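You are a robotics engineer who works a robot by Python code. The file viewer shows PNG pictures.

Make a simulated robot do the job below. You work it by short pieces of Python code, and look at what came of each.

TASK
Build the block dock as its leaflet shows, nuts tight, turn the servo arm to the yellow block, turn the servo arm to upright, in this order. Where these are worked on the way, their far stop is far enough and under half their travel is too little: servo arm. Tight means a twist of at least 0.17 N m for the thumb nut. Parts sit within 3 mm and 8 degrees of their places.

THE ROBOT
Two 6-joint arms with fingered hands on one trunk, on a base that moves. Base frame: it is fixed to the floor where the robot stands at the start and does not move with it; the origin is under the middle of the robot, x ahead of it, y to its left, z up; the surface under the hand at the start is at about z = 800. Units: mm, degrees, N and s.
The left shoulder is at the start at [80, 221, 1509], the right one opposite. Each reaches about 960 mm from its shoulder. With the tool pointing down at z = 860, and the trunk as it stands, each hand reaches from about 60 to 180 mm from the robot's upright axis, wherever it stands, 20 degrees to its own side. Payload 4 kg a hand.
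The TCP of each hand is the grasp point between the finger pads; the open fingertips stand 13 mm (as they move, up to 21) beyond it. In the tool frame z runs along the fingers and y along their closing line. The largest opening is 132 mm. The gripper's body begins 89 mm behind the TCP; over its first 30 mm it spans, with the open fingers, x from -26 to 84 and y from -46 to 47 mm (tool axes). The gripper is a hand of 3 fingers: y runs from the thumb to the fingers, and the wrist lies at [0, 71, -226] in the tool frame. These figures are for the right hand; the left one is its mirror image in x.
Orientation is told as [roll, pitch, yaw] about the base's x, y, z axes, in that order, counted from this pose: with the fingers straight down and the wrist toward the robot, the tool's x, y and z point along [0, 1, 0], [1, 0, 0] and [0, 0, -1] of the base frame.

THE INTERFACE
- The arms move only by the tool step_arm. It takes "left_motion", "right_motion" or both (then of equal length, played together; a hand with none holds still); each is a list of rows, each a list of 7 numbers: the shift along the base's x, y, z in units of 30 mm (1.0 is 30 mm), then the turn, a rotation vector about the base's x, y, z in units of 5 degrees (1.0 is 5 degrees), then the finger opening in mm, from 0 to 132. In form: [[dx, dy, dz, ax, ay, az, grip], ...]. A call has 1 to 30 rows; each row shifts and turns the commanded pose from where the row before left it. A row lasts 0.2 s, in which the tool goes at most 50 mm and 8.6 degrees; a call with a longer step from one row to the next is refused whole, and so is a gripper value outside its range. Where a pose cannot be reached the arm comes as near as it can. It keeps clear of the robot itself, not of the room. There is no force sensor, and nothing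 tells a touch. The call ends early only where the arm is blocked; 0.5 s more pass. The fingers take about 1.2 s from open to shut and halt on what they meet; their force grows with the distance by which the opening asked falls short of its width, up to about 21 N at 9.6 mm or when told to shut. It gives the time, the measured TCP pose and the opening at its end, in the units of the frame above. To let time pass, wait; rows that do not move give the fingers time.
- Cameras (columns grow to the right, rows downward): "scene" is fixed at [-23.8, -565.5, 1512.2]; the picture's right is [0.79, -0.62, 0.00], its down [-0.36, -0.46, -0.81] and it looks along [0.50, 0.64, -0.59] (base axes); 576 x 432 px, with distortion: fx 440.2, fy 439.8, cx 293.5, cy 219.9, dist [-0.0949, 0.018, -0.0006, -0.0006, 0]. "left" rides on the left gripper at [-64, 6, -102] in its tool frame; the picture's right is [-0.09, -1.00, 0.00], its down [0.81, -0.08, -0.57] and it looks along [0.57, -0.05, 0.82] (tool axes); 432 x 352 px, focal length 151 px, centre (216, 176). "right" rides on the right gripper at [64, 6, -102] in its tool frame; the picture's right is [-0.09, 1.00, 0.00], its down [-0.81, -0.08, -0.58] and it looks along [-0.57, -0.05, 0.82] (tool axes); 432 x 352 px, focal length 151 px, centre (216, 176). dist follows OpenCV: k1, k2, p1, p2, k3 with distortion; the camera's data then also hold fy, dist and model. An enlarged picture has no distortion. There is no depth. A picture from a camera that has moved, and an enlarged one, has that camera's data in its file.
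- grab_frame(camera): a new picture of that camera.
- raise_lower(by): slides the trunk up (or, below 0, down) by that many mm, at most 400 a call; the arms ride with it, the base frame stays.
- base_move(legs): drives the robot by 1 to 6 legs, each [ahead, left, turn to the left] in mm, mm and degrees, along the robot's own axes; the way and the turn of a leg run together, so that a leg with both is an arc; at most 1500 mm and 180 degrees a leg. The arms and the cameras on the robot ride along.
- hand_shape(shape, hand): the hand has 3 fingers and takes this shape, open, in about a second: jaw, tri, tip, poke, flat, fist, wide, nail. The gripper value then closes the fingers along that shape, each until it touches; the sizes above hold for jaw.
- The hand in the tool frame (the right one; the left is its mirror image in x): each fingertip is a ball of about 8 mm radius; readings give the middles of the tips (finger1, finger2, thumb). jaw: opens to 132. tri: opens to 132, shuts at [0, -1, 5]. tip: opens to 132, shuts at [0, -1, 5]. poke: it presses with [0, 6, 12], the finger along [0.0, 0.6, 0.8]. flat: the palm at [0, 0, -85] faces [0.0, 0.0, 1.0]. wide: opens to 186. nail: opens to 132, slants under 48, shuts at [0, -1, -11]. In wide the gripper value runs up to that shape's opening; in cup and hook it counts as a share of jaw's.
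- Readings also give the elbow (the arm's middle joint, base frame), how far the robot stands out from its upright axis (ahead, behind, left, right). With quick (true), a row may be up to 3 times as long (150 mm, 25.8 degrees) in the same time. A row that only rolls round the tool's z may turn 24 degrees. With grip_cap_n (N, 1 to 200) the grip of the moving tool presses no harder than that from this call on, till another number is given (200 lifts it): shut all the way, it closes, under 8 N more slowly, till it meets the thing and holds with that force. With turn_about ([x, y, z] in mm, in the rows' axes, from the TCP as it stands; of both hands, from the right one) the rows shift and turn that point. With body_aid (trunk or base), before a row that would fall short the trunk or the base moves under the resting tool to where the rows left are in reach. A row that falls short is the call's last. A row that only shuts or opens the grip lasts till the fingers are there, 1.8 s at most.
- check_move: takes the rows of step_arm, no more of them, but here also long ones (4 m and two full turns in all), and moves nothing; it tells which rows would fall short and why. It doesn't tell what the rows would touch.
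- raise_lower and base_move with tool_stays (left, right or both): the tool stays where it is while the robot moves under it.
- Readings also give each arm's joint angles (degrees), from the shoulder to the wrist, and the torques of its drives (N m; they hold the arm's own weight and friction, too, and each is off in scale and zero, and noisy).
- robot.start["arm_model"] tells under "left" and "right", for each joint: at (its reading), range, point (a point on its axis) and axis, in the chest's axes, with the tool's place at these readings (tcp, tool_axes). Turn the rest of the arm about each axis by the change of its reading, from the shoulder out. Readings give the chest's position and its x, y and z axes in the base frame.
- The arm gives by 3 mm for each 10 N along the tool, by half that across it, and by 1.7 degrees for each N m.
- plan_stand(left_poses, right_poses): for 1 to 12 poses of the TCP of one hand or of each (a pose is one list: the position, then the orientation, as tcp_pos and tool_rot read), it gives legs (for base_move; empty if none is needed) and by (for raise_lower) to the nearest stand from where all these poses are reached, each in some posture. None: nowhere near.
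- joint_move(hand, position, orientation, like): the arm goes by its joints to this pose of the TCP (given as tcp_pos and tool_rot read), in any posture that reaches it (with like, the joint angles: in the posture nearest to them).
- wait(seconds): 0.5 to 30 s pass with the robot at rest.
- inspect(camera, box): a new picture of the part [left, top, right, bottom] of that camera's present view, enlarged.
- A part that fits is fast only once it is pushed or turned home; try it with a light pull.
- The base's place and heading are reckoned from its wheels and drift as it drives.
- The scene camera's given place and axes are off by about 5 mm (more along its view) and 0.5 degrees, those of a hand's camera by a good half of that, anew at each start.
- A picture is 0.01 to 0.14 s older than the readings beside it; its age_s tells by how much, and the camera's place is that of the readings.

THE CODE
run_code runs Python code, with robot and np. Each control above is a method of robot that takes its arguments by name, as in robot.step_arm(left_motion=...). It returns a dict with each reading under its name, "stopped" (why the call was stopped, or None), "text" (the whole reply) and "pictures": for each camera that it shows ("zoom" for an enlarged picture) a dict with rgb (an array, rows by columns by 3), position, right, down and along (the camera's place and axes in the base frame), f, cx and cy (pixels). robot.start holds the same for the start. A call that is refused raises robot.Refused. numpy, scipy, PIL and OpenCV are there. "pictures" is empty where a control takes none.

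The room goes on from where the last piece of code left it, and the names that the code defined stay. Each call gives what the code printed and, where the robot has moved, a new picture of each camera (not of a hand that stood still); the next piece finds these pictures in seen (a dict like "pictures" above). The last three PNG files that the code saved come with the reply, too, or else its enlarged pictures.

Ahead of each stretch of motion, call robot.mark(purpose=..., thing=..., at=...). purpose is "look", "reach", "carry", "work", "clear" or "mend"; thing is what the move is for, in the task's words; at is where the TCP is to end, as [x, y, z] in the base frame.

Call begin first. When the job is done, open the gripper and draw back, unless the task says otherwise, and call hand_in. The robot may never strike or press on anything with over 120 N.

Request:
begin()

```text
The code runs in /workdir/runs/start0.
clock: 0.0
left_tcp_pos: [728.1, 221.8, 987.2]
left_tool_rot: [0.0, -28.5, 0.1]
left_finger_gap: 132.0
left_shape: jaw
left_fingertips: [[-12.0, 74.2, 4.5], [12.3, 73.5, 4.9], [-0.3, -74.9, 3.2]]
left_joint angles: [0.0, 36.5, 0.0, 58.5, 0.0, -106.2, 0.0]
left_joint torques: [-0.33, 24.5, 0.41, 7.92, -0.1, 0.02, -0.38]
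left_elbow: [333.4, 219.1, 1229.8]
right_tcp_pos: [666.1, -150.1, 984.9]
right_tool_rot: [-0.1, 0.2, -0.1]
right_finger_gap: 131.7
right_shape: jaw
right_fingertips: [[11.6, 74.5, 4.7], [-12.4, 74.5, 4.5], [-0.3, -75.0, 4.1]]
right_joint angles: [-6.2, 56.4, 0.0, 19.6, 4.4, -115.7, 6.7]
right_joint torques: [0.03, 21.05, 1.92, 6.41, -0.15, -0.37, -0.16]
right_elbow: [415.1, -183.2, 1333.8]
trunk travel left (down, up): [-762.0, 78.0]
robot x, y, heading: [0.0, 0.4, -0.2]
stands out: [807.0, 290.0, 293.0, 299.0]
chest position: [5.7, 0.1, 1510.0]
chest axes: [[1.0, 0.0, -0.0039], [0.0, 1.0, -0.0002], [0.0039, 0.0002, 1.0]]
at 0 s; pictures: scene, right, left
```

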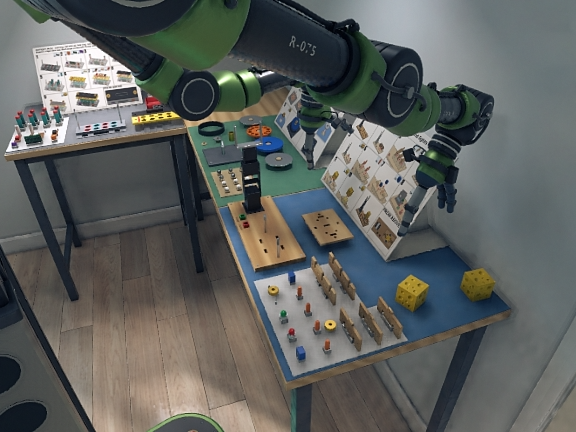

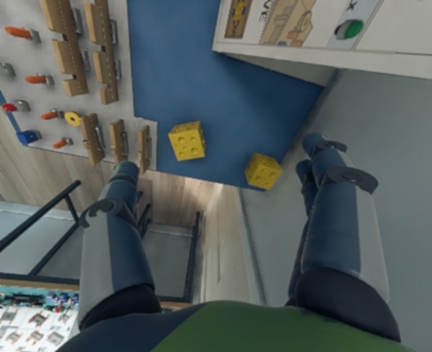

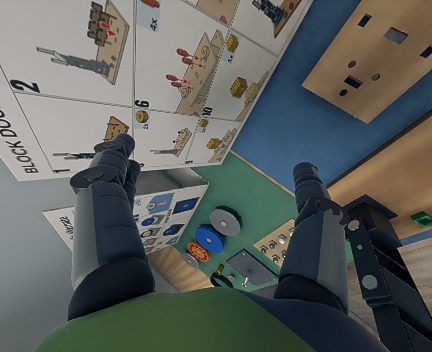

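```python
print(robot.start.keys())
print(robot.start["arm_model"])
for k,v in robot.start["pictures"].items():
    print(k, {a:(b if a!='rgb' else b.shape) for a,b in v.items()})
r=robot.inspect(camera="scene", box=[310,110,450,270])
r=robot.inspect(camera="scene", box=[240,240,420,390])
r=robot.inspect(camera="scene", box=[210,135,370,280])
```

```text
dict_keys(['stopped', 'text', 'clock', 'left_tcp_pos', 'left_tool_rot', 'left_finger_gap', 'left_shape', 'left_fingertips', 'left_joint angles', 'left_joint torques', 'left_elbow', 'right_tcp_pos', 'right_tool_rot', 'right_finger_gap', 'right_shape', 'right_fingertips', 'right_joint angles', 'right_joint torques', 'right_elbow', 'trunk travel left (down, up)', 'robot x, y, heading', 'stands out', 'chest position', 'chest axes', 'pictures', 'arm_model'])
{'left': {'at': [0.01, 36.52, 0.0, 58.5, 0.01, -106.21, 0.04], 'range': [[-107.0, 107.0], [-66.0, 124.0], [0.0, 0.0], [2.0, 147.0], [-164.0, 164.0], [-115.0, 115.0], [-172.0, 172.0]], 'point': [[73.7, 220.5, 104.1], [74.1, 220.5, 0.5], [141.4, 220.5, -89.7], [328.9, 220.6, -277.3], [441.3, 220.6, -305.1], [672.9, 220.6, -283.8], [659.6, 220.6, -352.5]], 'axis': [[-0.0039, -0.0002, 1.0], [0.0001, -1.0, -0.0002], [0.0, 0.0, 0.0], [0.0001, -1.0, -0.0002], [-0.9958, -0.0001, -0.0914], [0.0001, -1.0, 0.0], [0.1902, 0.0, 0.9817]], 'slides': [False, False, False, False, False, False, False], 'tcp': [720.6, 220.7, -515.4], 'tool_axes': [[-0.0008, 1.0, 0.0002], [0.8743, 0.0006, 0.4853], [0.4853, 0.0006, -0.8743]]}, 'right': {'at': [-6.19, 56.38, 0.0, 19.65, 4.39, -115.67, 6.66], 'range': [[-107.0, 107.0], [-66.0, 124.0], [0.0, 0.0], [2.0, 147.0], [-164.0, 164.0], [-115.0, 115.0], [-172.0, 172.0]], 'point': [[73.7, -221.2, 104.0], [74.1, -221.1, 0.4], [167.5, -211.0, -61.5], [406.1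, -185.2, -174.3], [502.8, -174.7, -237.2], [727.4, -150.4, -292.5], [682.8, -150.4, -346.4]], 'axis': [[0.0039, 0.0002, -1.0], [0.1078, -0.9942, 0.0002], [0.0, 0.0, 0.0], [0.1078, -0.9942, 0.0002], [0.9657, 0.1047, -0.2377], [0.0894, -0.9932, -0.0742], [-0.6382, 0.0001, -0.7699]], 'slides': [False, False, False, False, False, False, False], 'tcp': [658.1, -150.3, -518.5], 'tool_axes': [[-0.0001, 1.0, 0.0002], [1.0, 0.0001, 0.006], [0.006, 0.0002, -1.0]]}}
scene {'position': array([ -23.8, -565.5, 1512.2]), 'right': array([ 0.7875, -0.6163,  0.    ]), 'down': array([-0.361 , -0.4614, -0.8104]), 'along': array([ 0.4994,  0.6382, -0.5859]), 'f': 440.2, 'cx': 293.5, 'cy': 219.9, 'fy': 439.8, 'dist': array([-0.0949,  0.018 , -0.0006, -0.0006,  0.    ]), 'model': 'radial', 'age_s': 0.034, 'rgb': (432, 576, 3)}
right {'position': array([ 671.3,  -85.6, 1086.3]), 'right': array([ 9.958e-01, -9.160e-02, -9.000e-04]), 'down': array([-0.0743, -0.8142,  0.5758]), 'along': array([-0.0535, -0.5733, -0.8176]), 'f': 150.6, 'cx': 216.0, 'cy': 176.0, 'age_s': 0.022, 'rgb': (352, 432, 3)}
left {'position': array([ 686.2,  158.1, 1080.1]), 'right': array([-0.875 , -0.0925, -0.4751]), 'down': array([-0.3415,  0.8138,  0.4702]), 'along': array([ 0.3431,  0.5738, -0.7437]), 'f': 150.6, 'cx': 216.0, 'cy': 176.0, 'age_s': 0.022, 'rgb': (352, 432, 3)}
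at 0 s; pictures: 002_zoom.png, 003_zoom.png, 004_zoom.png
```

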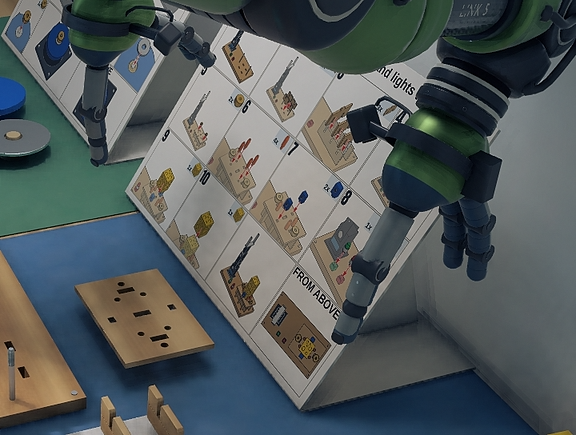

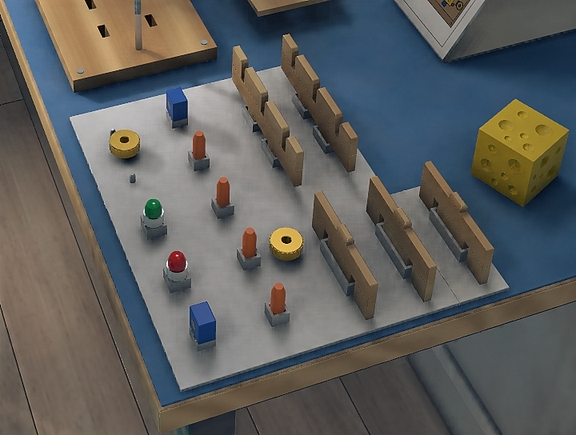

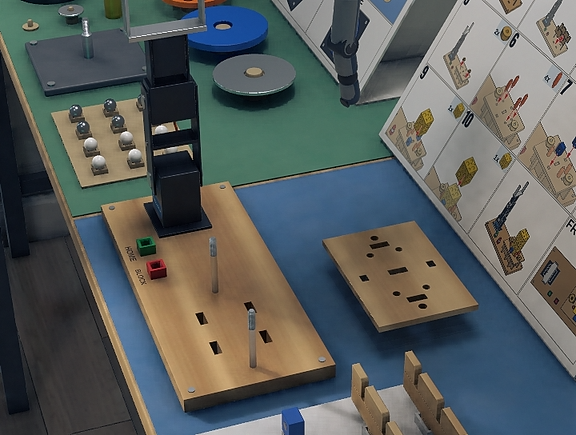

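```python
r=robot.inspect(camera="scene", box=[345,112,415,175])
r=robot.inspect(camera="scene", box=[318,150,388,215])
r=robot.inspect(camera="scene", box=[345,190,415,265])
```

```text
at 0 s; pictures: 005_zoom.png, 006_zoom.png, 007_zoom.png
```

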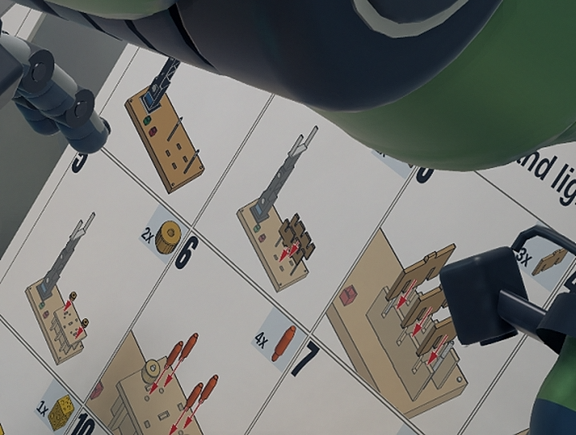

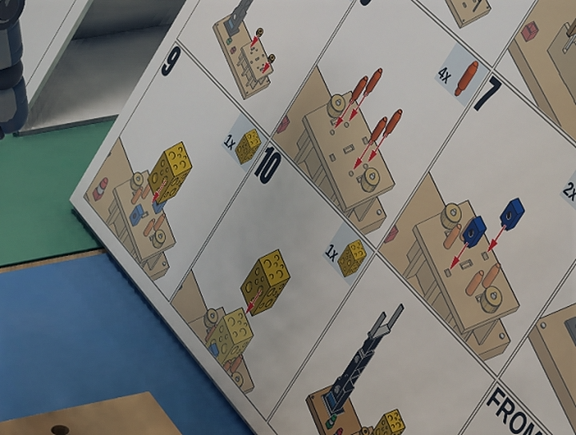

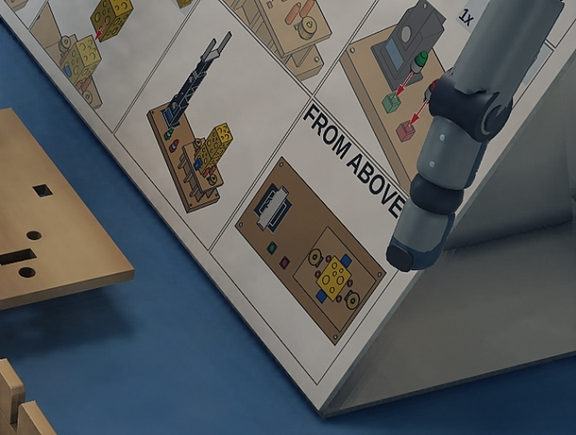

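```python
r=robot.inspect(camera="left", box=[0,0,170,170])
r=robot.inspect(camera="left", box=[120,0,300,170])
r=robot.inspect(camera="right", box=[210,0,432,90])
```

```text
at 0 s; pictures: 008_zoom.png, 009_zoom.png, 010_zoom.png
```

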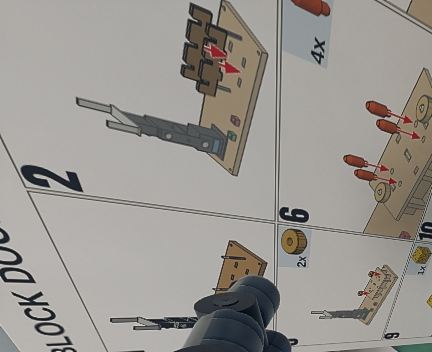

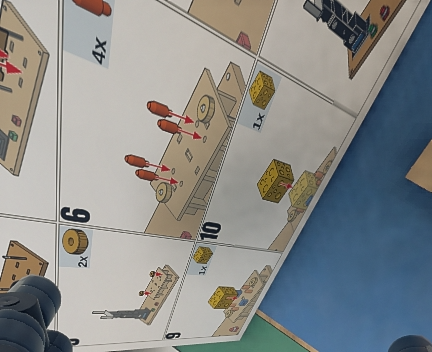

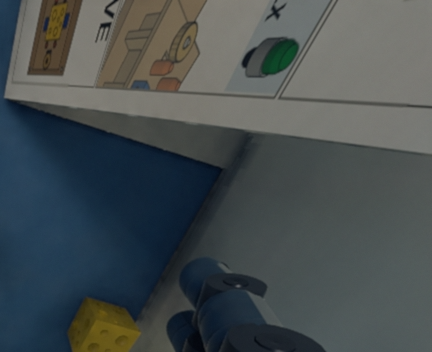

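```python
import cv2, json
from PIL import Image, ImageDraw
from scipy.spatial.transform import Rotation as Rot
def proj(cam,P):
    P=np.atleast_2d(np.array(P,float))-cam['position']
    x=P@cam['right']; y=P@cam['down']; z=P@cam['along']
    x=x/z; y=y/z
    if cam.get('dist') is not None and np.any(np.array(cam['dist'])!=0):
        k1,k2,p1,p2,k3=cam['dist']; r2=x*x+y*y
        f=1+k1*r2+k2*r2*r2+k3*r2**3
        x,y=x*f+2*p1*x*y+p2*(r2+2*x*x), y*f+p1*(r2+2*y*y)+2*p2*x*y
    return np.stack([cam['cx']+cam['f']*x, cam['cy']+cam.get('fy',cam['f'])*y],-1)
def ray(cam,u,v):
    x=(u-cam['cx'])/cam['f']; y=(v-cam['cy'])/cam.get('fy',cam['f'])
    if cam.get('dist') is not None and np.any(np.array(cam['dist'])!=0):
        p=cv2.undistortPoints(np.array([[[x,y]]],float),np.eye(3),np.array(cam['dist'],float))[0,0]; x,y=p
    d=cam['along']+x*cam['right']+y*cam['down']
    return d/np.linalg.norm(d)
def hit(cam,u,v,z):
    d=ray(cam,u,v); t=(z-cam['position'][2])/d[2]
    return cam['position']+t*d
def tri(obs):
    A=np.zeros((3,3));b=np.zeros(3)
    for cam,u,v in obs:
        d=ray(cam,u,v);M=np.eye(3)-np.outer(d,d);A+=M;b+=M@cam['position']
    p=np.linalg.solve(A,b)
    res=[np.linalg.norm(np.cross(p-cam['position'],ray(cam,u,v))) for cam,u,v in obs]
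    return p,np.round(res,2)
def zoom(camera,box):
    return robot.inspect(camera=camera,box=[int(round(b)) for b in box])['pictures']['zoom']
z=zoom('scene',[240,260,336,332])
print({a:(b if a!='rgb' else b.shape) for a,b in z.items()})
z2=zoom('left',[300,0,372,58])
print({a:(b if a!='rgb' else b.shape) for a,b in z2.items()})
sc=robot.start['pictures']['scene']
for n,(u,v) in dict(base_near_left=(261,271),base_near_right=(304,260),plate_c1=(254,280),plate_c2=(296,374),plate_c3=(405,340),cube=(412,300),leaf=(391,261)).items():
    print(n,hit(sc,u,v,800).round(1))
```

```text
{'position': array([ -23.8, -565.5, 1512.2]), 'right': array([ 0.7875, -0.6163,  0.    ]), 'down': array([-0.361 , -0.4614, -0.8104]), 'along': array([ 0.4994,  0.6382, -0.5859]), 'f': 2620.9, 'cx': 320.8, 'cy': -238.7, 'age_s': 0.034, 'rgb': (435, 576, 3)}
{'position': array([ 686.2,  158.1, 1080.1]), 'right': array([-0.875 , -0.0925, -0.4751]), 'down': array([-0.3415,  0.8138,  0.4702]), 'along': array([ 0.3431,  0.5738, -0.7437]), 'f': 903.4, 'cx': -504.0, 'cy': 1056.0, 'age_s': 0.022, 'rgb': (352, 432, 3)}
base_near_left [394.1  94.2 800. ]
base_near_right [499.9  62.  800. ]
plate_c1 [363.6  78.7 800. ]
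plate_c2 [ 282.7 -181.5  800. ]
plate_c3 [ 505.  -256.1  800. ]
cube [ 603.2 -192.   800. ]
leaf [665.6 -73.4 800. ]
at 0 s; pictures: 011_zoom.png, 012_zoom.png
```

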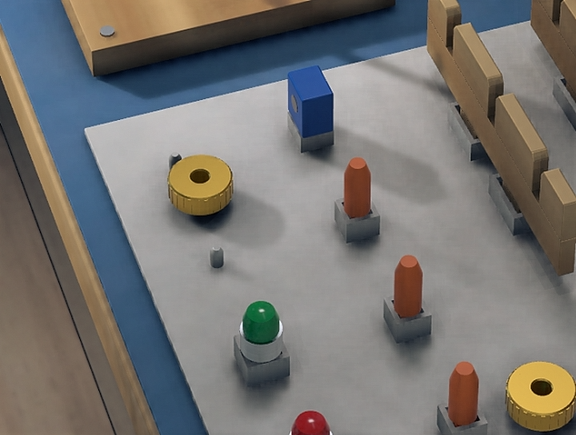

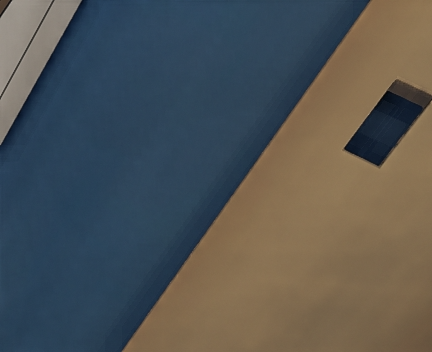

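```python
def tiles(camera,box,w,h,ov=0.15):
    l,t,r,b=box
    W,H=(576,432) if camera=='scene' else (432,352)
    nx=max(1,int(np.ceil((r-l-w*ov)/(w*(1-ov))))); ny=max(1,int(np.ceil((b-t-h*ov)/(h*(1-ov)))))
    out=[]
    for i in range(nx):
        for j in range(ny):
            x=l+(r-l-w)*i/(nx-1) if nx>1 else (l+r-w)/2
            y=t+(b-t-h)*j/(ny-1) if ny>1 else (t+b-h)/2
            x=min(max(0,x),W-w); y=min(max(0,y),H-h)
            out.append(zoom(camera,[x,y,x+w,y+h]))
    return out
def render(cams,Pgrid):
    H,W,_=Pgrid.shape
    img=np.zeros((H,W,3),np.uint8); best=np.full((H,W),0.0)
    for c in cams:
        P=Pgrid.reshape(-1,3)
        uv=proj(c,P).reshape(H,W,2).astype(np.float32)
        front=((P-c['position'])@c['along']).reshape(H,W)>0
        h,w=c['rgb'].shape[:2]
        m=np.minimum(np.minimum(uv[...,0],w-1-uv[...,0]),np.minimum(uv[...,1],h-1-uv[...,1]))*front
        s=cv2.remap(np.ascontiguousarray(c['rgb']),uv[...,0]-0.5,uv[...,1]-0.5,cv2.INTER_LINEAR)
        k=m>best; img[k]=s[k]; best[k]=m[k]
    return img
def planegrid(o,ex,ey,W,H):
    u,v=np.meshgrid(np.arange(W),np.arange(H))
    return np.array(o,float)+u[...,None]*np.array(ex,float)+v[...,None]*np.array(ey,float)
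def ortho(cams,x0,x1,y0,y1,z,s,grid=20,name=None):
    # picture: up = +x, right = -y
    W=int((y1-y0)*s);H=int((x1-x0)*s)
    img=render(cams,planegrid([x1,y1,z],[0,-1/s,0],[-1/s,0,0],W,H))
    im=Image.fromarray(img); d=ImageDraw.Draw(im)
    if grid:
        for x in np.arange(np.ceil(x0/grid)*grid,x1,grid):
            d.line([(0,(x1-x)*s),(8,(x1-x)*s)],fill=(255,255,0)); d.text((10,(x1-x)*s-5),"%d"%x,fill=(255,255,0))
        for y in np.arange(np.ceil(y0/grid)*grid,y1,grid):
            d.line([((y1-y)*s,0),((y1-y)*s,8)],fill=(255,255,0)); d.text(((y1-y)*s-10,10),"%d"%y,fill=(255,255,0))
    if name: im.save(name)
    return im
S0=tiles('scene',[215,110,510,390],96,72)
print(len(S0))
ortho(S0,250,820,-330,470,800,1.6,grid=50,name='top.png')
```

```text
20
at 0 s; pictures: top.png
```

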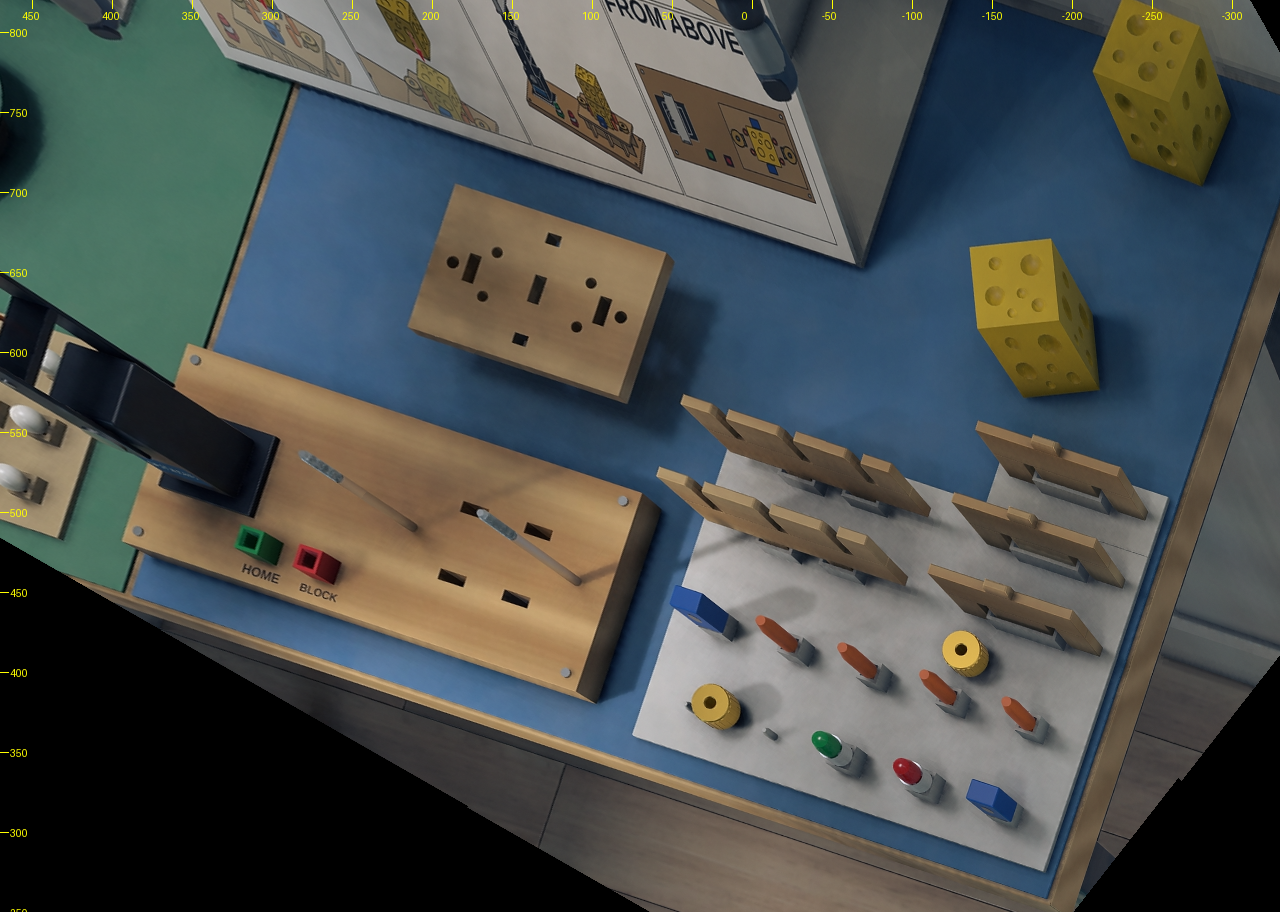

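```python
L0=tiles('left',[0,0,432,260],108,88)
R0=tiles('right',[0,0,324,220],108,88)
A=np.array([784,327,800.]);B=np.array([654,-68,800.])
e=(B-A);Ln=np.linalg.norm(e);e/=Ln
n=np.array([-e[1],e[0],0]); print(e,n,Ln)
al=np.radians(60)
up=n*np.cos(al)+np.array([0,0,1])*np.sin(al)
s=3.2
G=planegrid(A+up*350,e/s,-up/s,int(Ln*s),int(350*s))
Image.fromarray(render(S0,G)).save('leaf.png')
Image.fromarray(render(L0,G)).save('leafL.png')
```

```text
[-0.31261835 -0.94987882  0.        ] [ 0.94987882 -0.31261835  0.        ] 415.84251826863493
at 0 s; pictures: leaf.png, leafL.png
```

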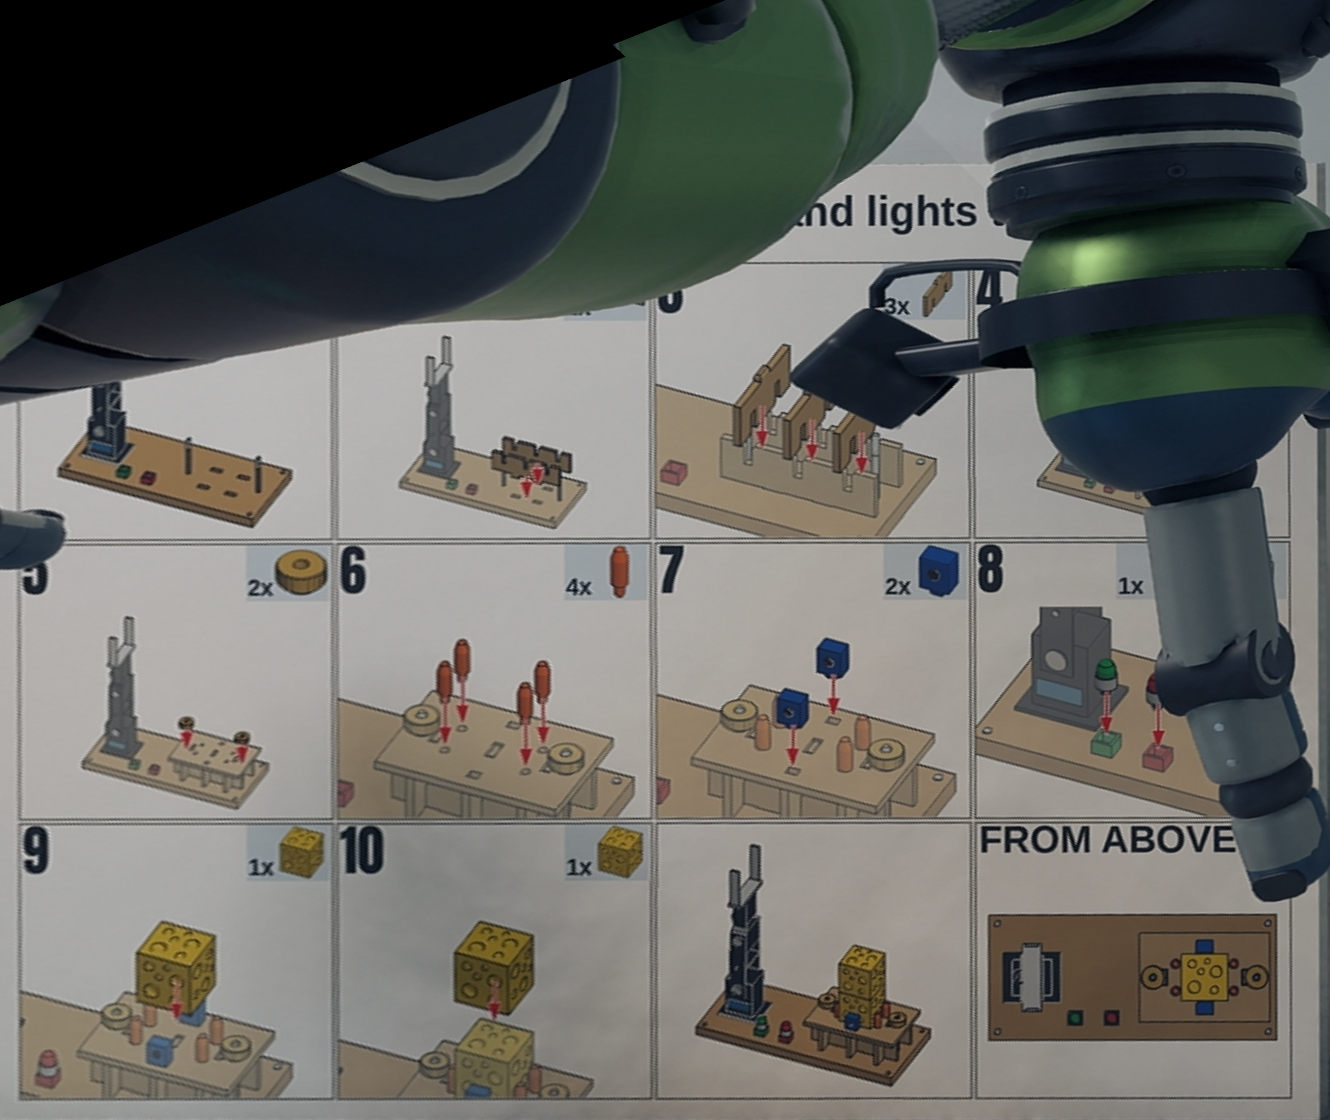

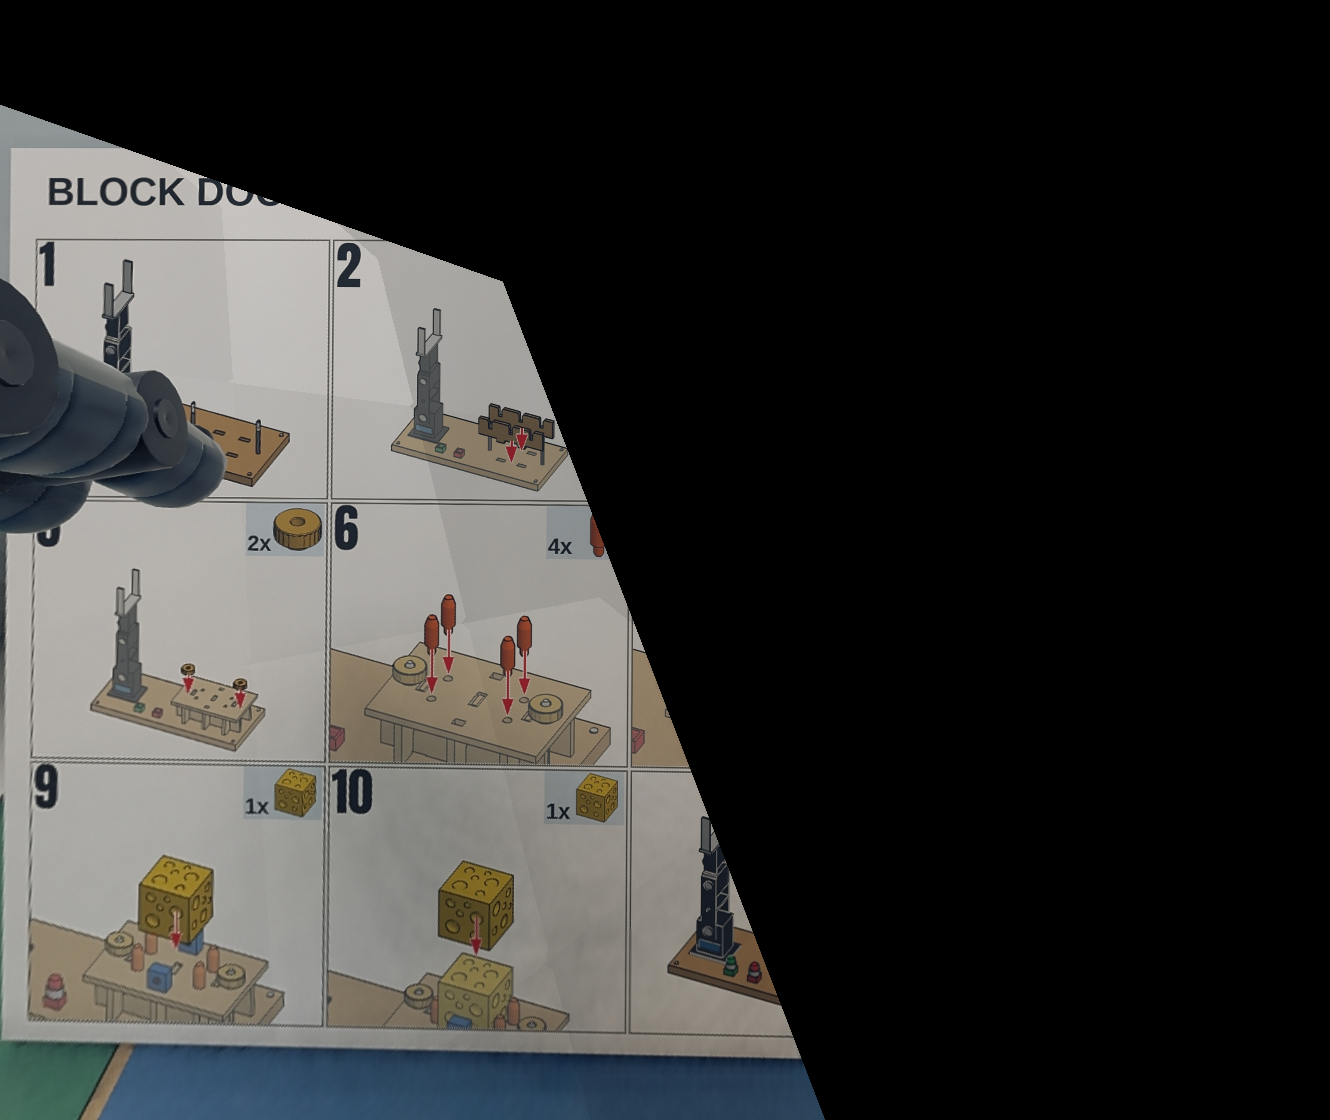

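```python
ortho(L0,380,800,60,460,800,2.2,grid=50,name='topL.png')
ortho(R0,250,800,-330,0,800,2.2,grid=50,name='topR.png')
```

```text
at 0 s; pictures: topL.png, topR.png
```

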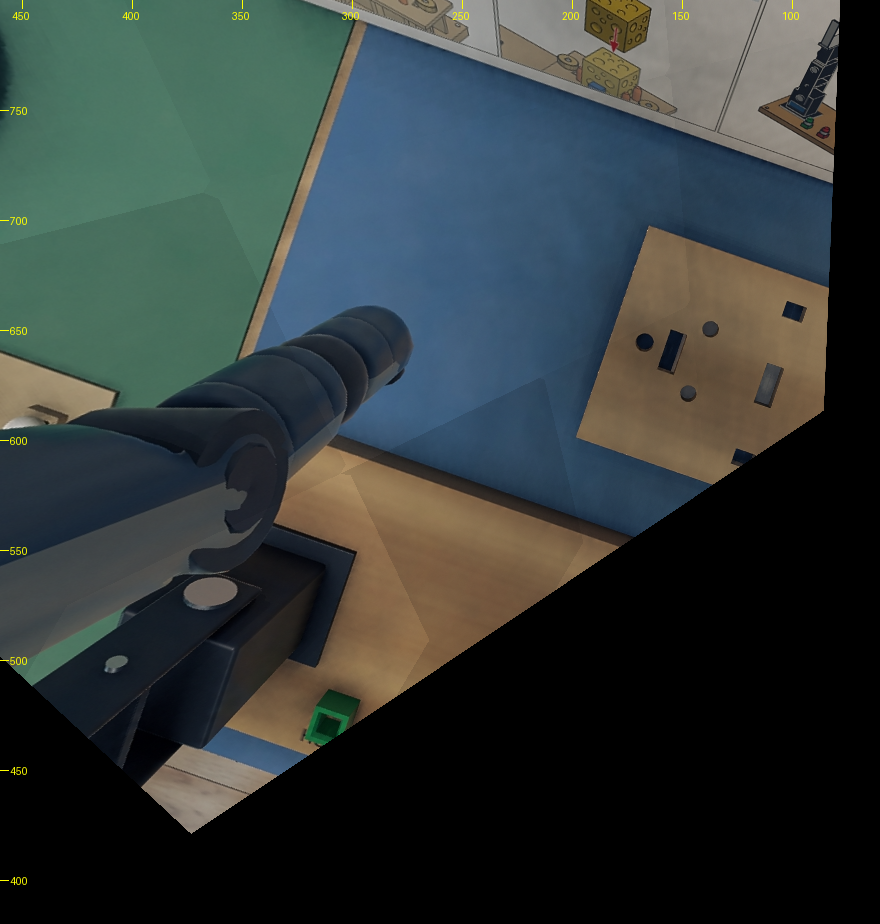

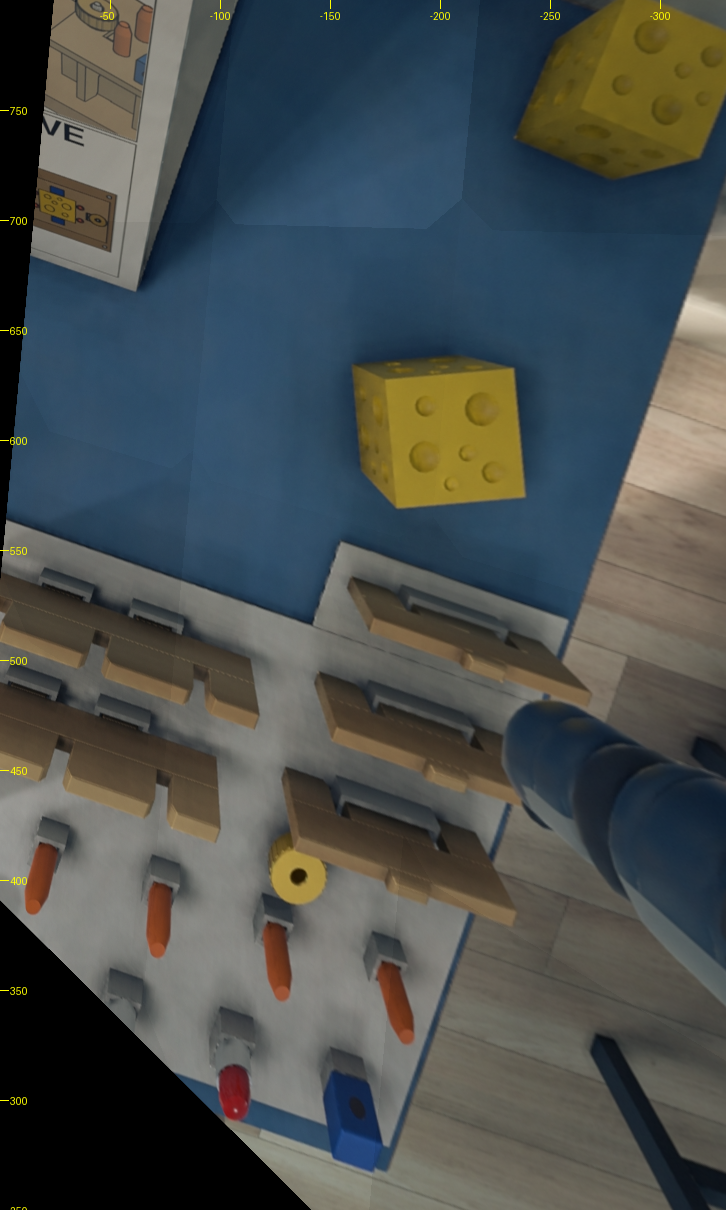

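```python
from scipy.optimize import least_squares
AM=robot.start['arm_model']
R0m=np.array([[0,1,0],[1,0,0],[0,0,-1]],float).T  # columns: tool axes
def Rof(rpy): return Rot.from_euler('xyz',rpy,degrees=True).as_matrix()@R0m
def rpyof(R): return Rot.from_matrix(R@R0m.T).as_euler('xyz',degrees=True)
def fk(h,q,full=False):
    m=AM[h]; R=np.eye(3); t=np.zeros(3); pts=[]
    for i in range(7):
        a=np.array(m['axis'][i]); p=np.array(m['point'][i])
        pts.append(R@p+t)
        if np.linalg.norm(a)<0.5: continue
        Ri=Rot.from_rotvec(a/np.linalg.norm(a)*np.radians(q[i]-m['at'][i])).as_matrix()
        t=t+R@(p-Ri@p); R=R@Ri
    P=R@np.array(m['tcp'])+t; Rt=R@np.array(m['tool_axes']).T
    return (P,Rt,np.array(pts)) if full else (P,Rt)
idx=[0,1,3,4,5,6]
def ik(h,P,R,chest=(5.7,0,1510),q0=None,head=0):
    m=AM[h]; lo=np.array([m['range'][i][0] for i in idx]); hi=np.array([m['range'][i][1] for i in idx])
    Rc=Rot.from_euler('z',head,degrees=True).as_matrix()@np.array(robot.start['chest axes']).T
    Pc=Rc.T@(np.array(P,float)-np.array(chest)); Rr=Rc.T@R
    if q0 is None: q0=m['at']
    x0=np.clip(np.array(q0,float)[idx],lo+.1,hi-.1)
    def f(x):
        q=np.zeros(7);q[idx]=x;p,r=fk(h,q)
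        return np.r_[p-Pc,Rot.from_matrix(r@Rr.T).as_rotvec()*300]
    s=least_squares(f,x0,bounds=(lo,hi),max_nfev=60)
    q=np.zeros(7);q[idx]=s.x
    return q,np.linalg.norm(s.fun)
print(Rof([0,-28.5,0]).round(2))
for h in ['right','left']:
  for cz in [1510,1400,1588]:
    for P in [(450,-50,840),(470,130,860)]:
        s=''
        for sg in (1,-1):
            q=None;row=[]
            for yaw in range(0,sg*200,sg*30):
                q,e=ik(h,P,Rof([0,0,yaw-18]),chest=(5.7,0,cz),q0=q)
                row.append("%d:%s(%d,%d,%d)"%(yaw-18,'ok' if e<1 else 'X%d'%e,q[4],q[5],q[6]))
            s+='\n    '+' '.join(row)
        print(h,cz,P,s)
```

```text
[[ 0.    0.88  0.48]
 [ 1.    0.    0.  ]
 [ 0.    0.48 -0.88]]
right 1510 (450, -50, 840) 
    -18:ok(24,-112,39) 12:X17(7,-114,12) 42:X15(-10,-114,-16) 72:ok(-26,-111,-43) 102:ok(-37,-98,-68) 132:ok(-40,-80,-91) 162:ok(-34,-61,-119)
    -18:ok(24,-112,39) -48:ok(35,-100,64) -78:ok(40,-83,88) -108:ok(35,-64,114) -138:ok(17,-48,151) -168:X65(11,-42,171) -198:X169(24,-30,171)
right 1510 (470, 130, 860) 
    -18:ok(31,-96,50) 12:X2(16,-96,23) 42:X8(0,-99,0) 72:X2(-16,-96,-23) 102:ok(-31,-96,-50) 132:ok(-39,-85,-76) 162:ok(-39,-69,-102)
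    -18:ok(31,-96,50) -48:ok(39,-85,76) -78:ok(39,-69,102) -108:ok(26,-53,135) -138:X20(6,-44,171) -168:X140(18,-35,171) -198:X57(129,53,99)
right 1400 (450, -50, 840) 
    -18:X69(28,-114,50) 12:X108(9,-114,16) 42:X105(-12,-114,-21) 72:X61(-30,-114,-54) 102:ok(-40,-113,-80) 132:ok(-39,-95,-103) 162:ok(-30,-77,-129)
    -18:X69(28,-114,50) -48:X2(39,-114,77) -78:ok(40,-97,100) -108:ok(32,-79,125) -138:ok(14,-65,157) -168:X75(9,-60,171) -198:X188(20,-47,171)
right 1400 (470, 130, 860) 
    -18:X6(35,-114,63) 12:X39(18,-114,29) 42:X37(0,-114,0) 72:X39(-18,-114,-29) 102:X6(-35,-114,-63) 132:ok(-40,-101,-89) 162:ok(-36,-84,-114)
    -18:X6(35,-114,63) -48:ok(40,-101,89) -78:ok(36,-84,114) -108:ok(22,-70,144) -138:X28(6,-63,171) -168:X159(13,-56,171) -198:X279(30,-33,171)
right 1588 (450, -50, 840) 
    -18:ok(22,-96,32) 12:ok(7,-99,9) 42:ok(-9,-99,-12) 72:ok(-24,-95,-35) 102:ok(-36,-85,-58) 132:ok(-42,-69,-81) 162:ok(-40,-50,-108)
    -18:ok(22,-96,32) -48:ok(35,-87,55) -78:ok(42,-72,78) -108:ok(41,-53,104) -138:ok(23,-35,144) -168:X56(12,-28,171) -198:X151(28,-13,171)
right 1588 (470, 130, 860) 
    -18:X28(31,-78,40) 12:X42(16,-87,20) 42:X47(0,-90,0) 72:X42(-16,-87,-20) 102:X28(-31,-78,-40) 132:X7(-44,-65,-58) 162:X12(-57,-45,-71)
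    -18:X28(31,-78,40) -48:X7(44,-65,58) -78:X12(57,-45,71) -108:X30(62,-25,91) -138:X38(7,-6,171) -168:X30(117,25,88) -198:X12(122,45,108)
left 1510 (450, -50, 840) 
    -18:ok(10,-112,16) 12:ok(26,-106,43) 42:ok(37,-94,67) 72:ok(40,-78,92) 102:ok(33,-59,120) 132:ok(12,-45,160) 162:X88(13,-40,171)
    -18:ok(10,-112,16) -48:ok(-7,-113,-10) -78:ok(-23,-108,-37) -108:ok(-35,-97,-62) -138:ok(-40,-81,-87) -168:ok(-36,-63,-113) -198:ok(-18,-47,-150)
left 1510 (470, 130, 860) 
    -18:X39(-3,-114,-4) 12:X29(15,-114,24) 42:ok(30,-112,52) 72:ok(38,-97,76) 102:ok(39,-78,100) 132:ok(29,-59,129) 162:ok(5,-48,171)
    -18:X39(-3,-114,-4) -48:X18(-21,-114,-34) -78:ok(-34,-107,-60) -108:ok(-39,-91,-84) -138:ok(-37,-72,-109) -168:ok(-23,-54,-142) -198:X37(-8,-47,-171)
left 1400 (450, -50, 840) 
    -18:X75(11,-114,16) 12:X45(30,-114,53) 42:ok(39,-109,80) 72:ok(39,-92,104) 102:ok(29,-75,130) 132:ok(9,-64,164) 162:X101(10,-58,171)
    -18:X75(11,-114,16) -48:X75(-7,-114,-10) -78:X57(-27,-114,-47) -108:ok(-38,-113,-75) -138:ok(-40,-96,-99) -168:ok(-32,-78,-124) -198:ok(-14,-65,-157)
left 1400 (470, 130, 860) 
    -18:X128(-3,-114,-6) 12:X112(18,-114,32) 42:X58(34,-114,64) 72:ok(41,-111,89) 102:ok(38,-93,112) 132:ok(26,-76,139) 162:X5(5,-66,171)
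    -18:X128(-3,-114,-6) -48:X97(-24,-114,-43) -78:X34(-37,-114,-72) -108:ok(-41,-105,-96) -138:ok(-35,-87,-120) -168:ok(-19,-71,-149) -198:X45(-7,-65,-171)
left 1588 (450, -50, 840) 
    -18:X16(10,-88,12) 12:X6(25,-82,31) 42:X8(41,-67,45) 72:X30(54,-52,60) 102:X50(66,-34,75) 132:X63(69,-10,99) 162:X61(108,15,88)
    -18:X16(10,-88,12) -48:X17(-6,-88,-7) -78:X9(-22,-84,-27) -108:ok(-35,-80,-50) -138:ok(-43,-69,-75) -168:ok(-42,-51,-102) -198:ok(-24,-34,-142)
left 1588 (470, 130, 860) 
    -18:ok(-2,-107,-4) 12:ok(14,-105,20) 42:ok(28,-98,44) 72:ok(38,-85,67) 102:ok(41,-68,91) 132:ok(34,-48,120) 162:ok(6,-35,169)
    -18:ok(-2,-107,-4) -48:ok(-19,-104,-28) -78:ok(-32,-95,-52) -108:ok(-40,-80,-75) -138:ok(-41,-61,-99) -168:ok(-28,-42,-134) -198:X31(-8,-33,-171)
at 0 s; pictures: none, as the robot has not moved
```

```python
def view(cams,P,half,px=800,name=None,up=(0,0,1),marks=None,ar=1.0,lines=None,ticks=True):
    """virtual pinhole view from the same place, centred on P, half = half width in mm at P"""
    c0=cams[0]; P=np.array(P,float); d=P-c0['position']; D=np.linalg.norm(d); d/=D
    r=np.cross(d,np.array(up,float)); r/=np.linalg.norm(r); dn=np.cross(d,r)
    W=px;H=int(px*ar); s=2*half/W
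    G=planegrid(P-r*s*W/2-dn*s*H/2,r*s,dn*s,W,H)
    cam=dict(position=c0['position'],right=r,down=dn,along=d,f=D/s,cx=W/2,cy=H/2,rgb=render(cams,G))
    if name: show(cam,name,marks,lines,ticks)
    return cam
def show(cam,name,marks=None,lines=None,ticks=True):
    im=Image.fromarray(cam['rgb']); d=ImageDraw.Draw(im); W,H=im.size
    if ticks:
        for x in range(0,W,50): d.line([(x,0),(x,6)],fill=(255,255,0)); 
        for x in range(0,W,100): d.text((x+2,6),str(x),fill=(255,255,0))
        for y in range(0,H,50): d.line([(0,y),(6,y)],fill=(255,255,0)); 
        for y in range(0,H,100): d.text((8,y-4),str(y),fill=(255,255,0))
    if marks is not None:
        for u,v in proj(cam,marks):
            d.line([(u-4,v),(u+4,v)],fill=(255,0,255)); d.line([(u,v-4),(u,v+4)],fill=(255,0,255))
    for L in lines or []:
        col=(0,255,255)
        if isinstance(L,tuple): L,col=L
        d.line([tuple(p) for p in proj(cam,L)],fill=col)
    if name: im.save(name)
    return im
v1=view(S0,[470,-50,820],75,1000,'a.png')
v2=view(S0,[465,-195,820],75,1000,'b.png')
v3=view(S0,[465,150,830],95,1000,'c.png')
```

```text
at 0 s; pictures: a.png, b.png, c.png
```

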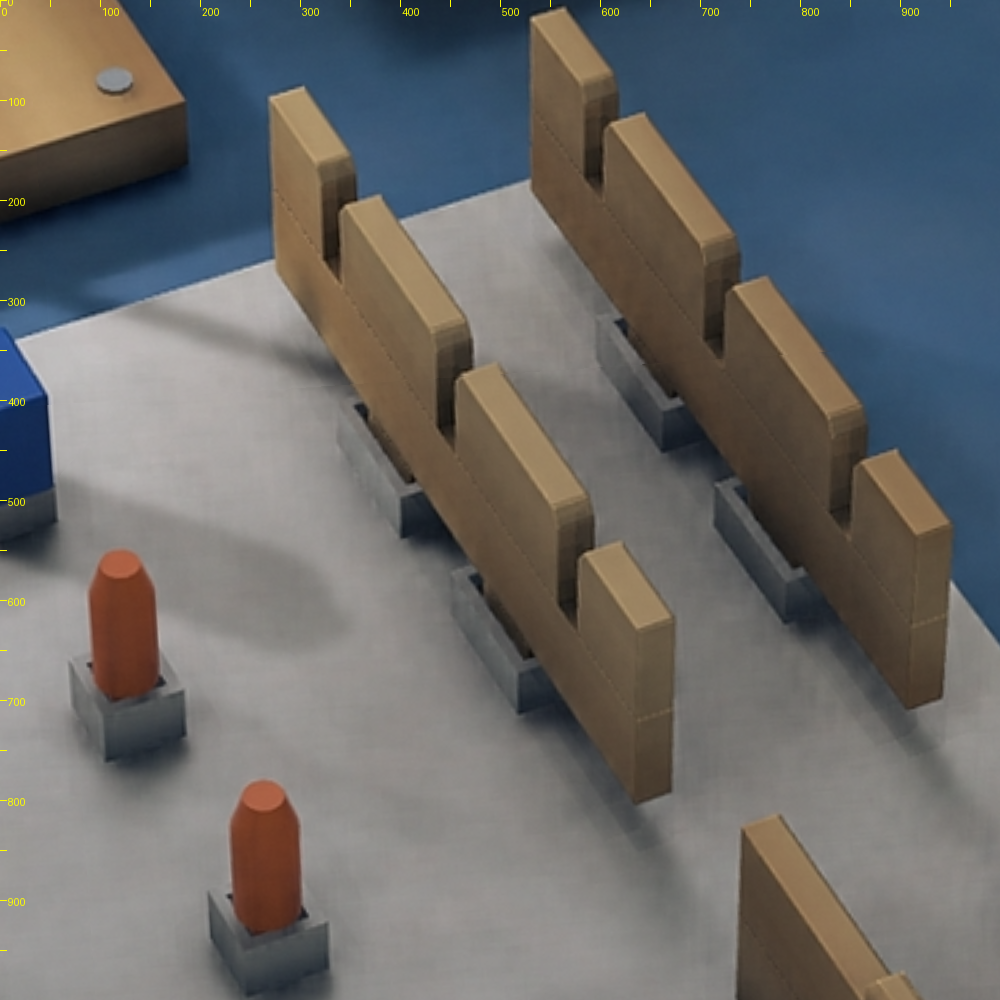

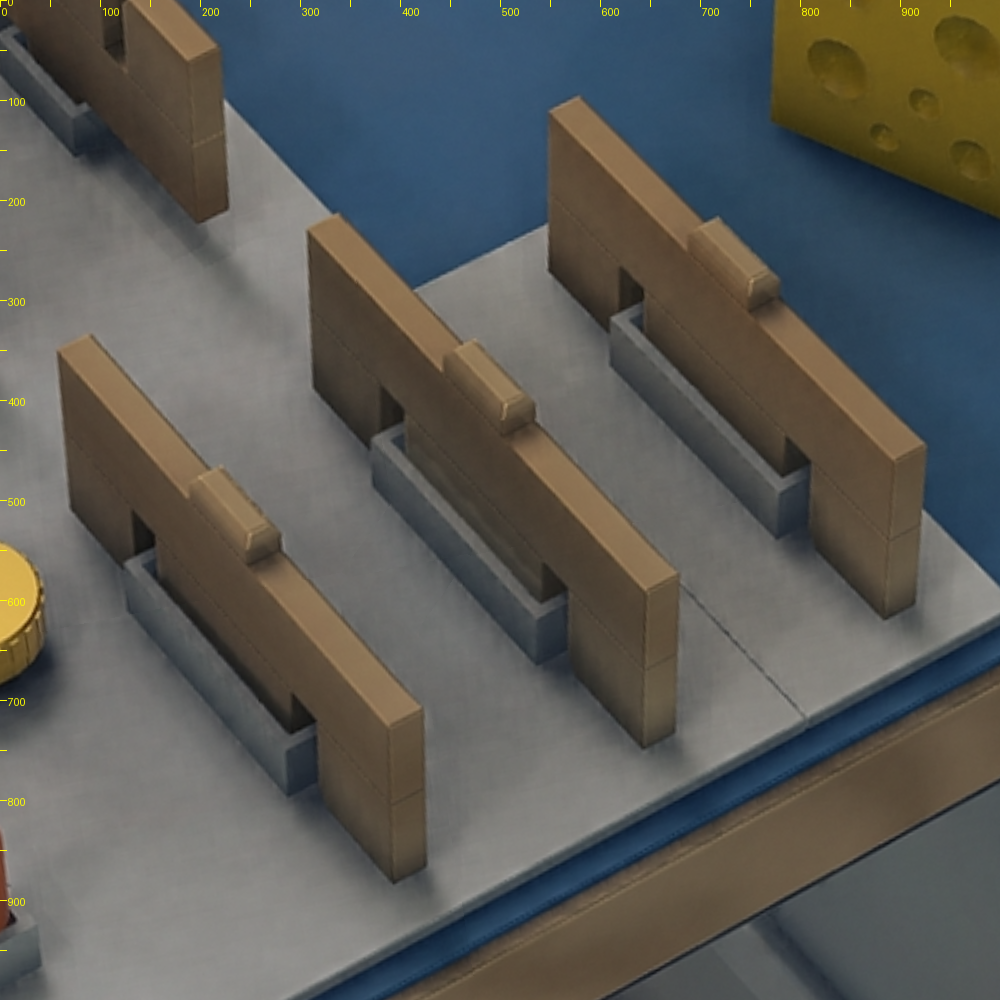

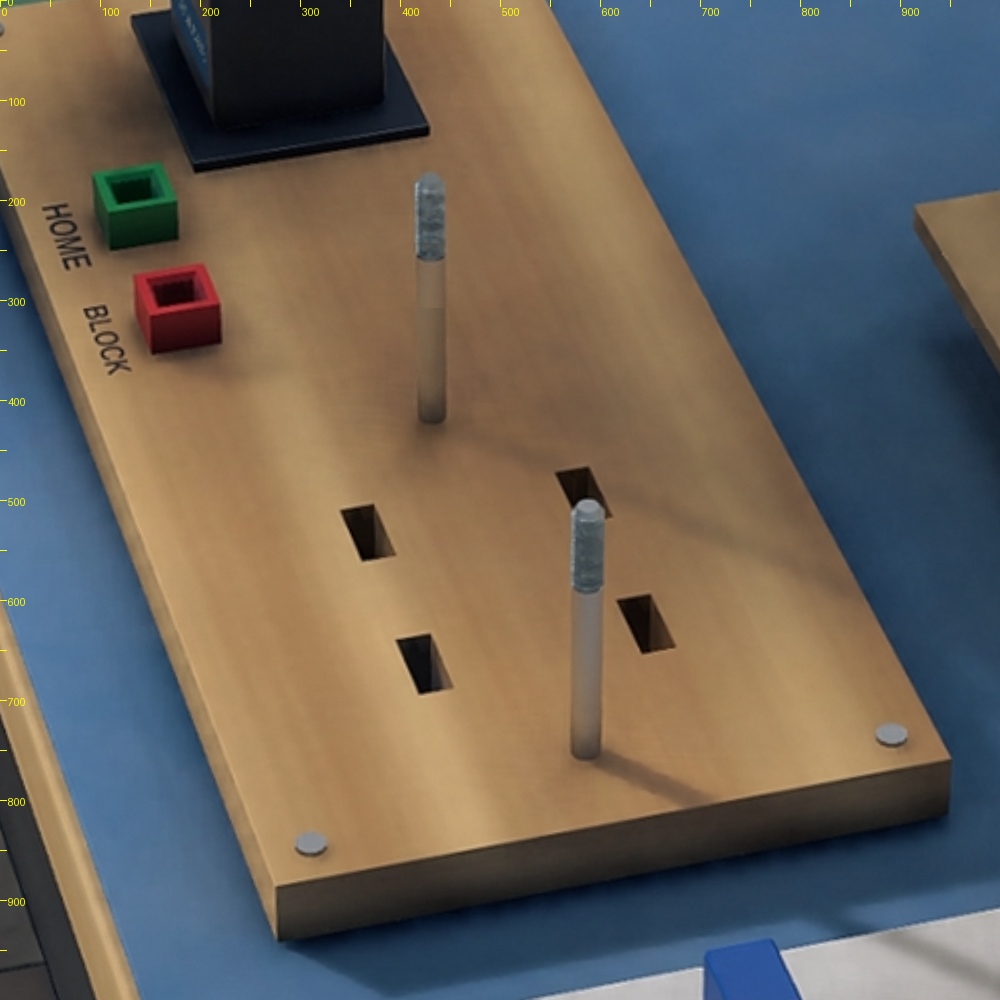

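```python
w1=view(R0,[480,-60,820],75,1000,'a.png')
w2=view(R0,[475,-190,820],75,1000,'b.png')
w3=view(L0,[630,140,820],75,1000,'c.png',up=(1,0,0))
```

```text
at 0 s; pictures: a.png, b.png, c.png
```

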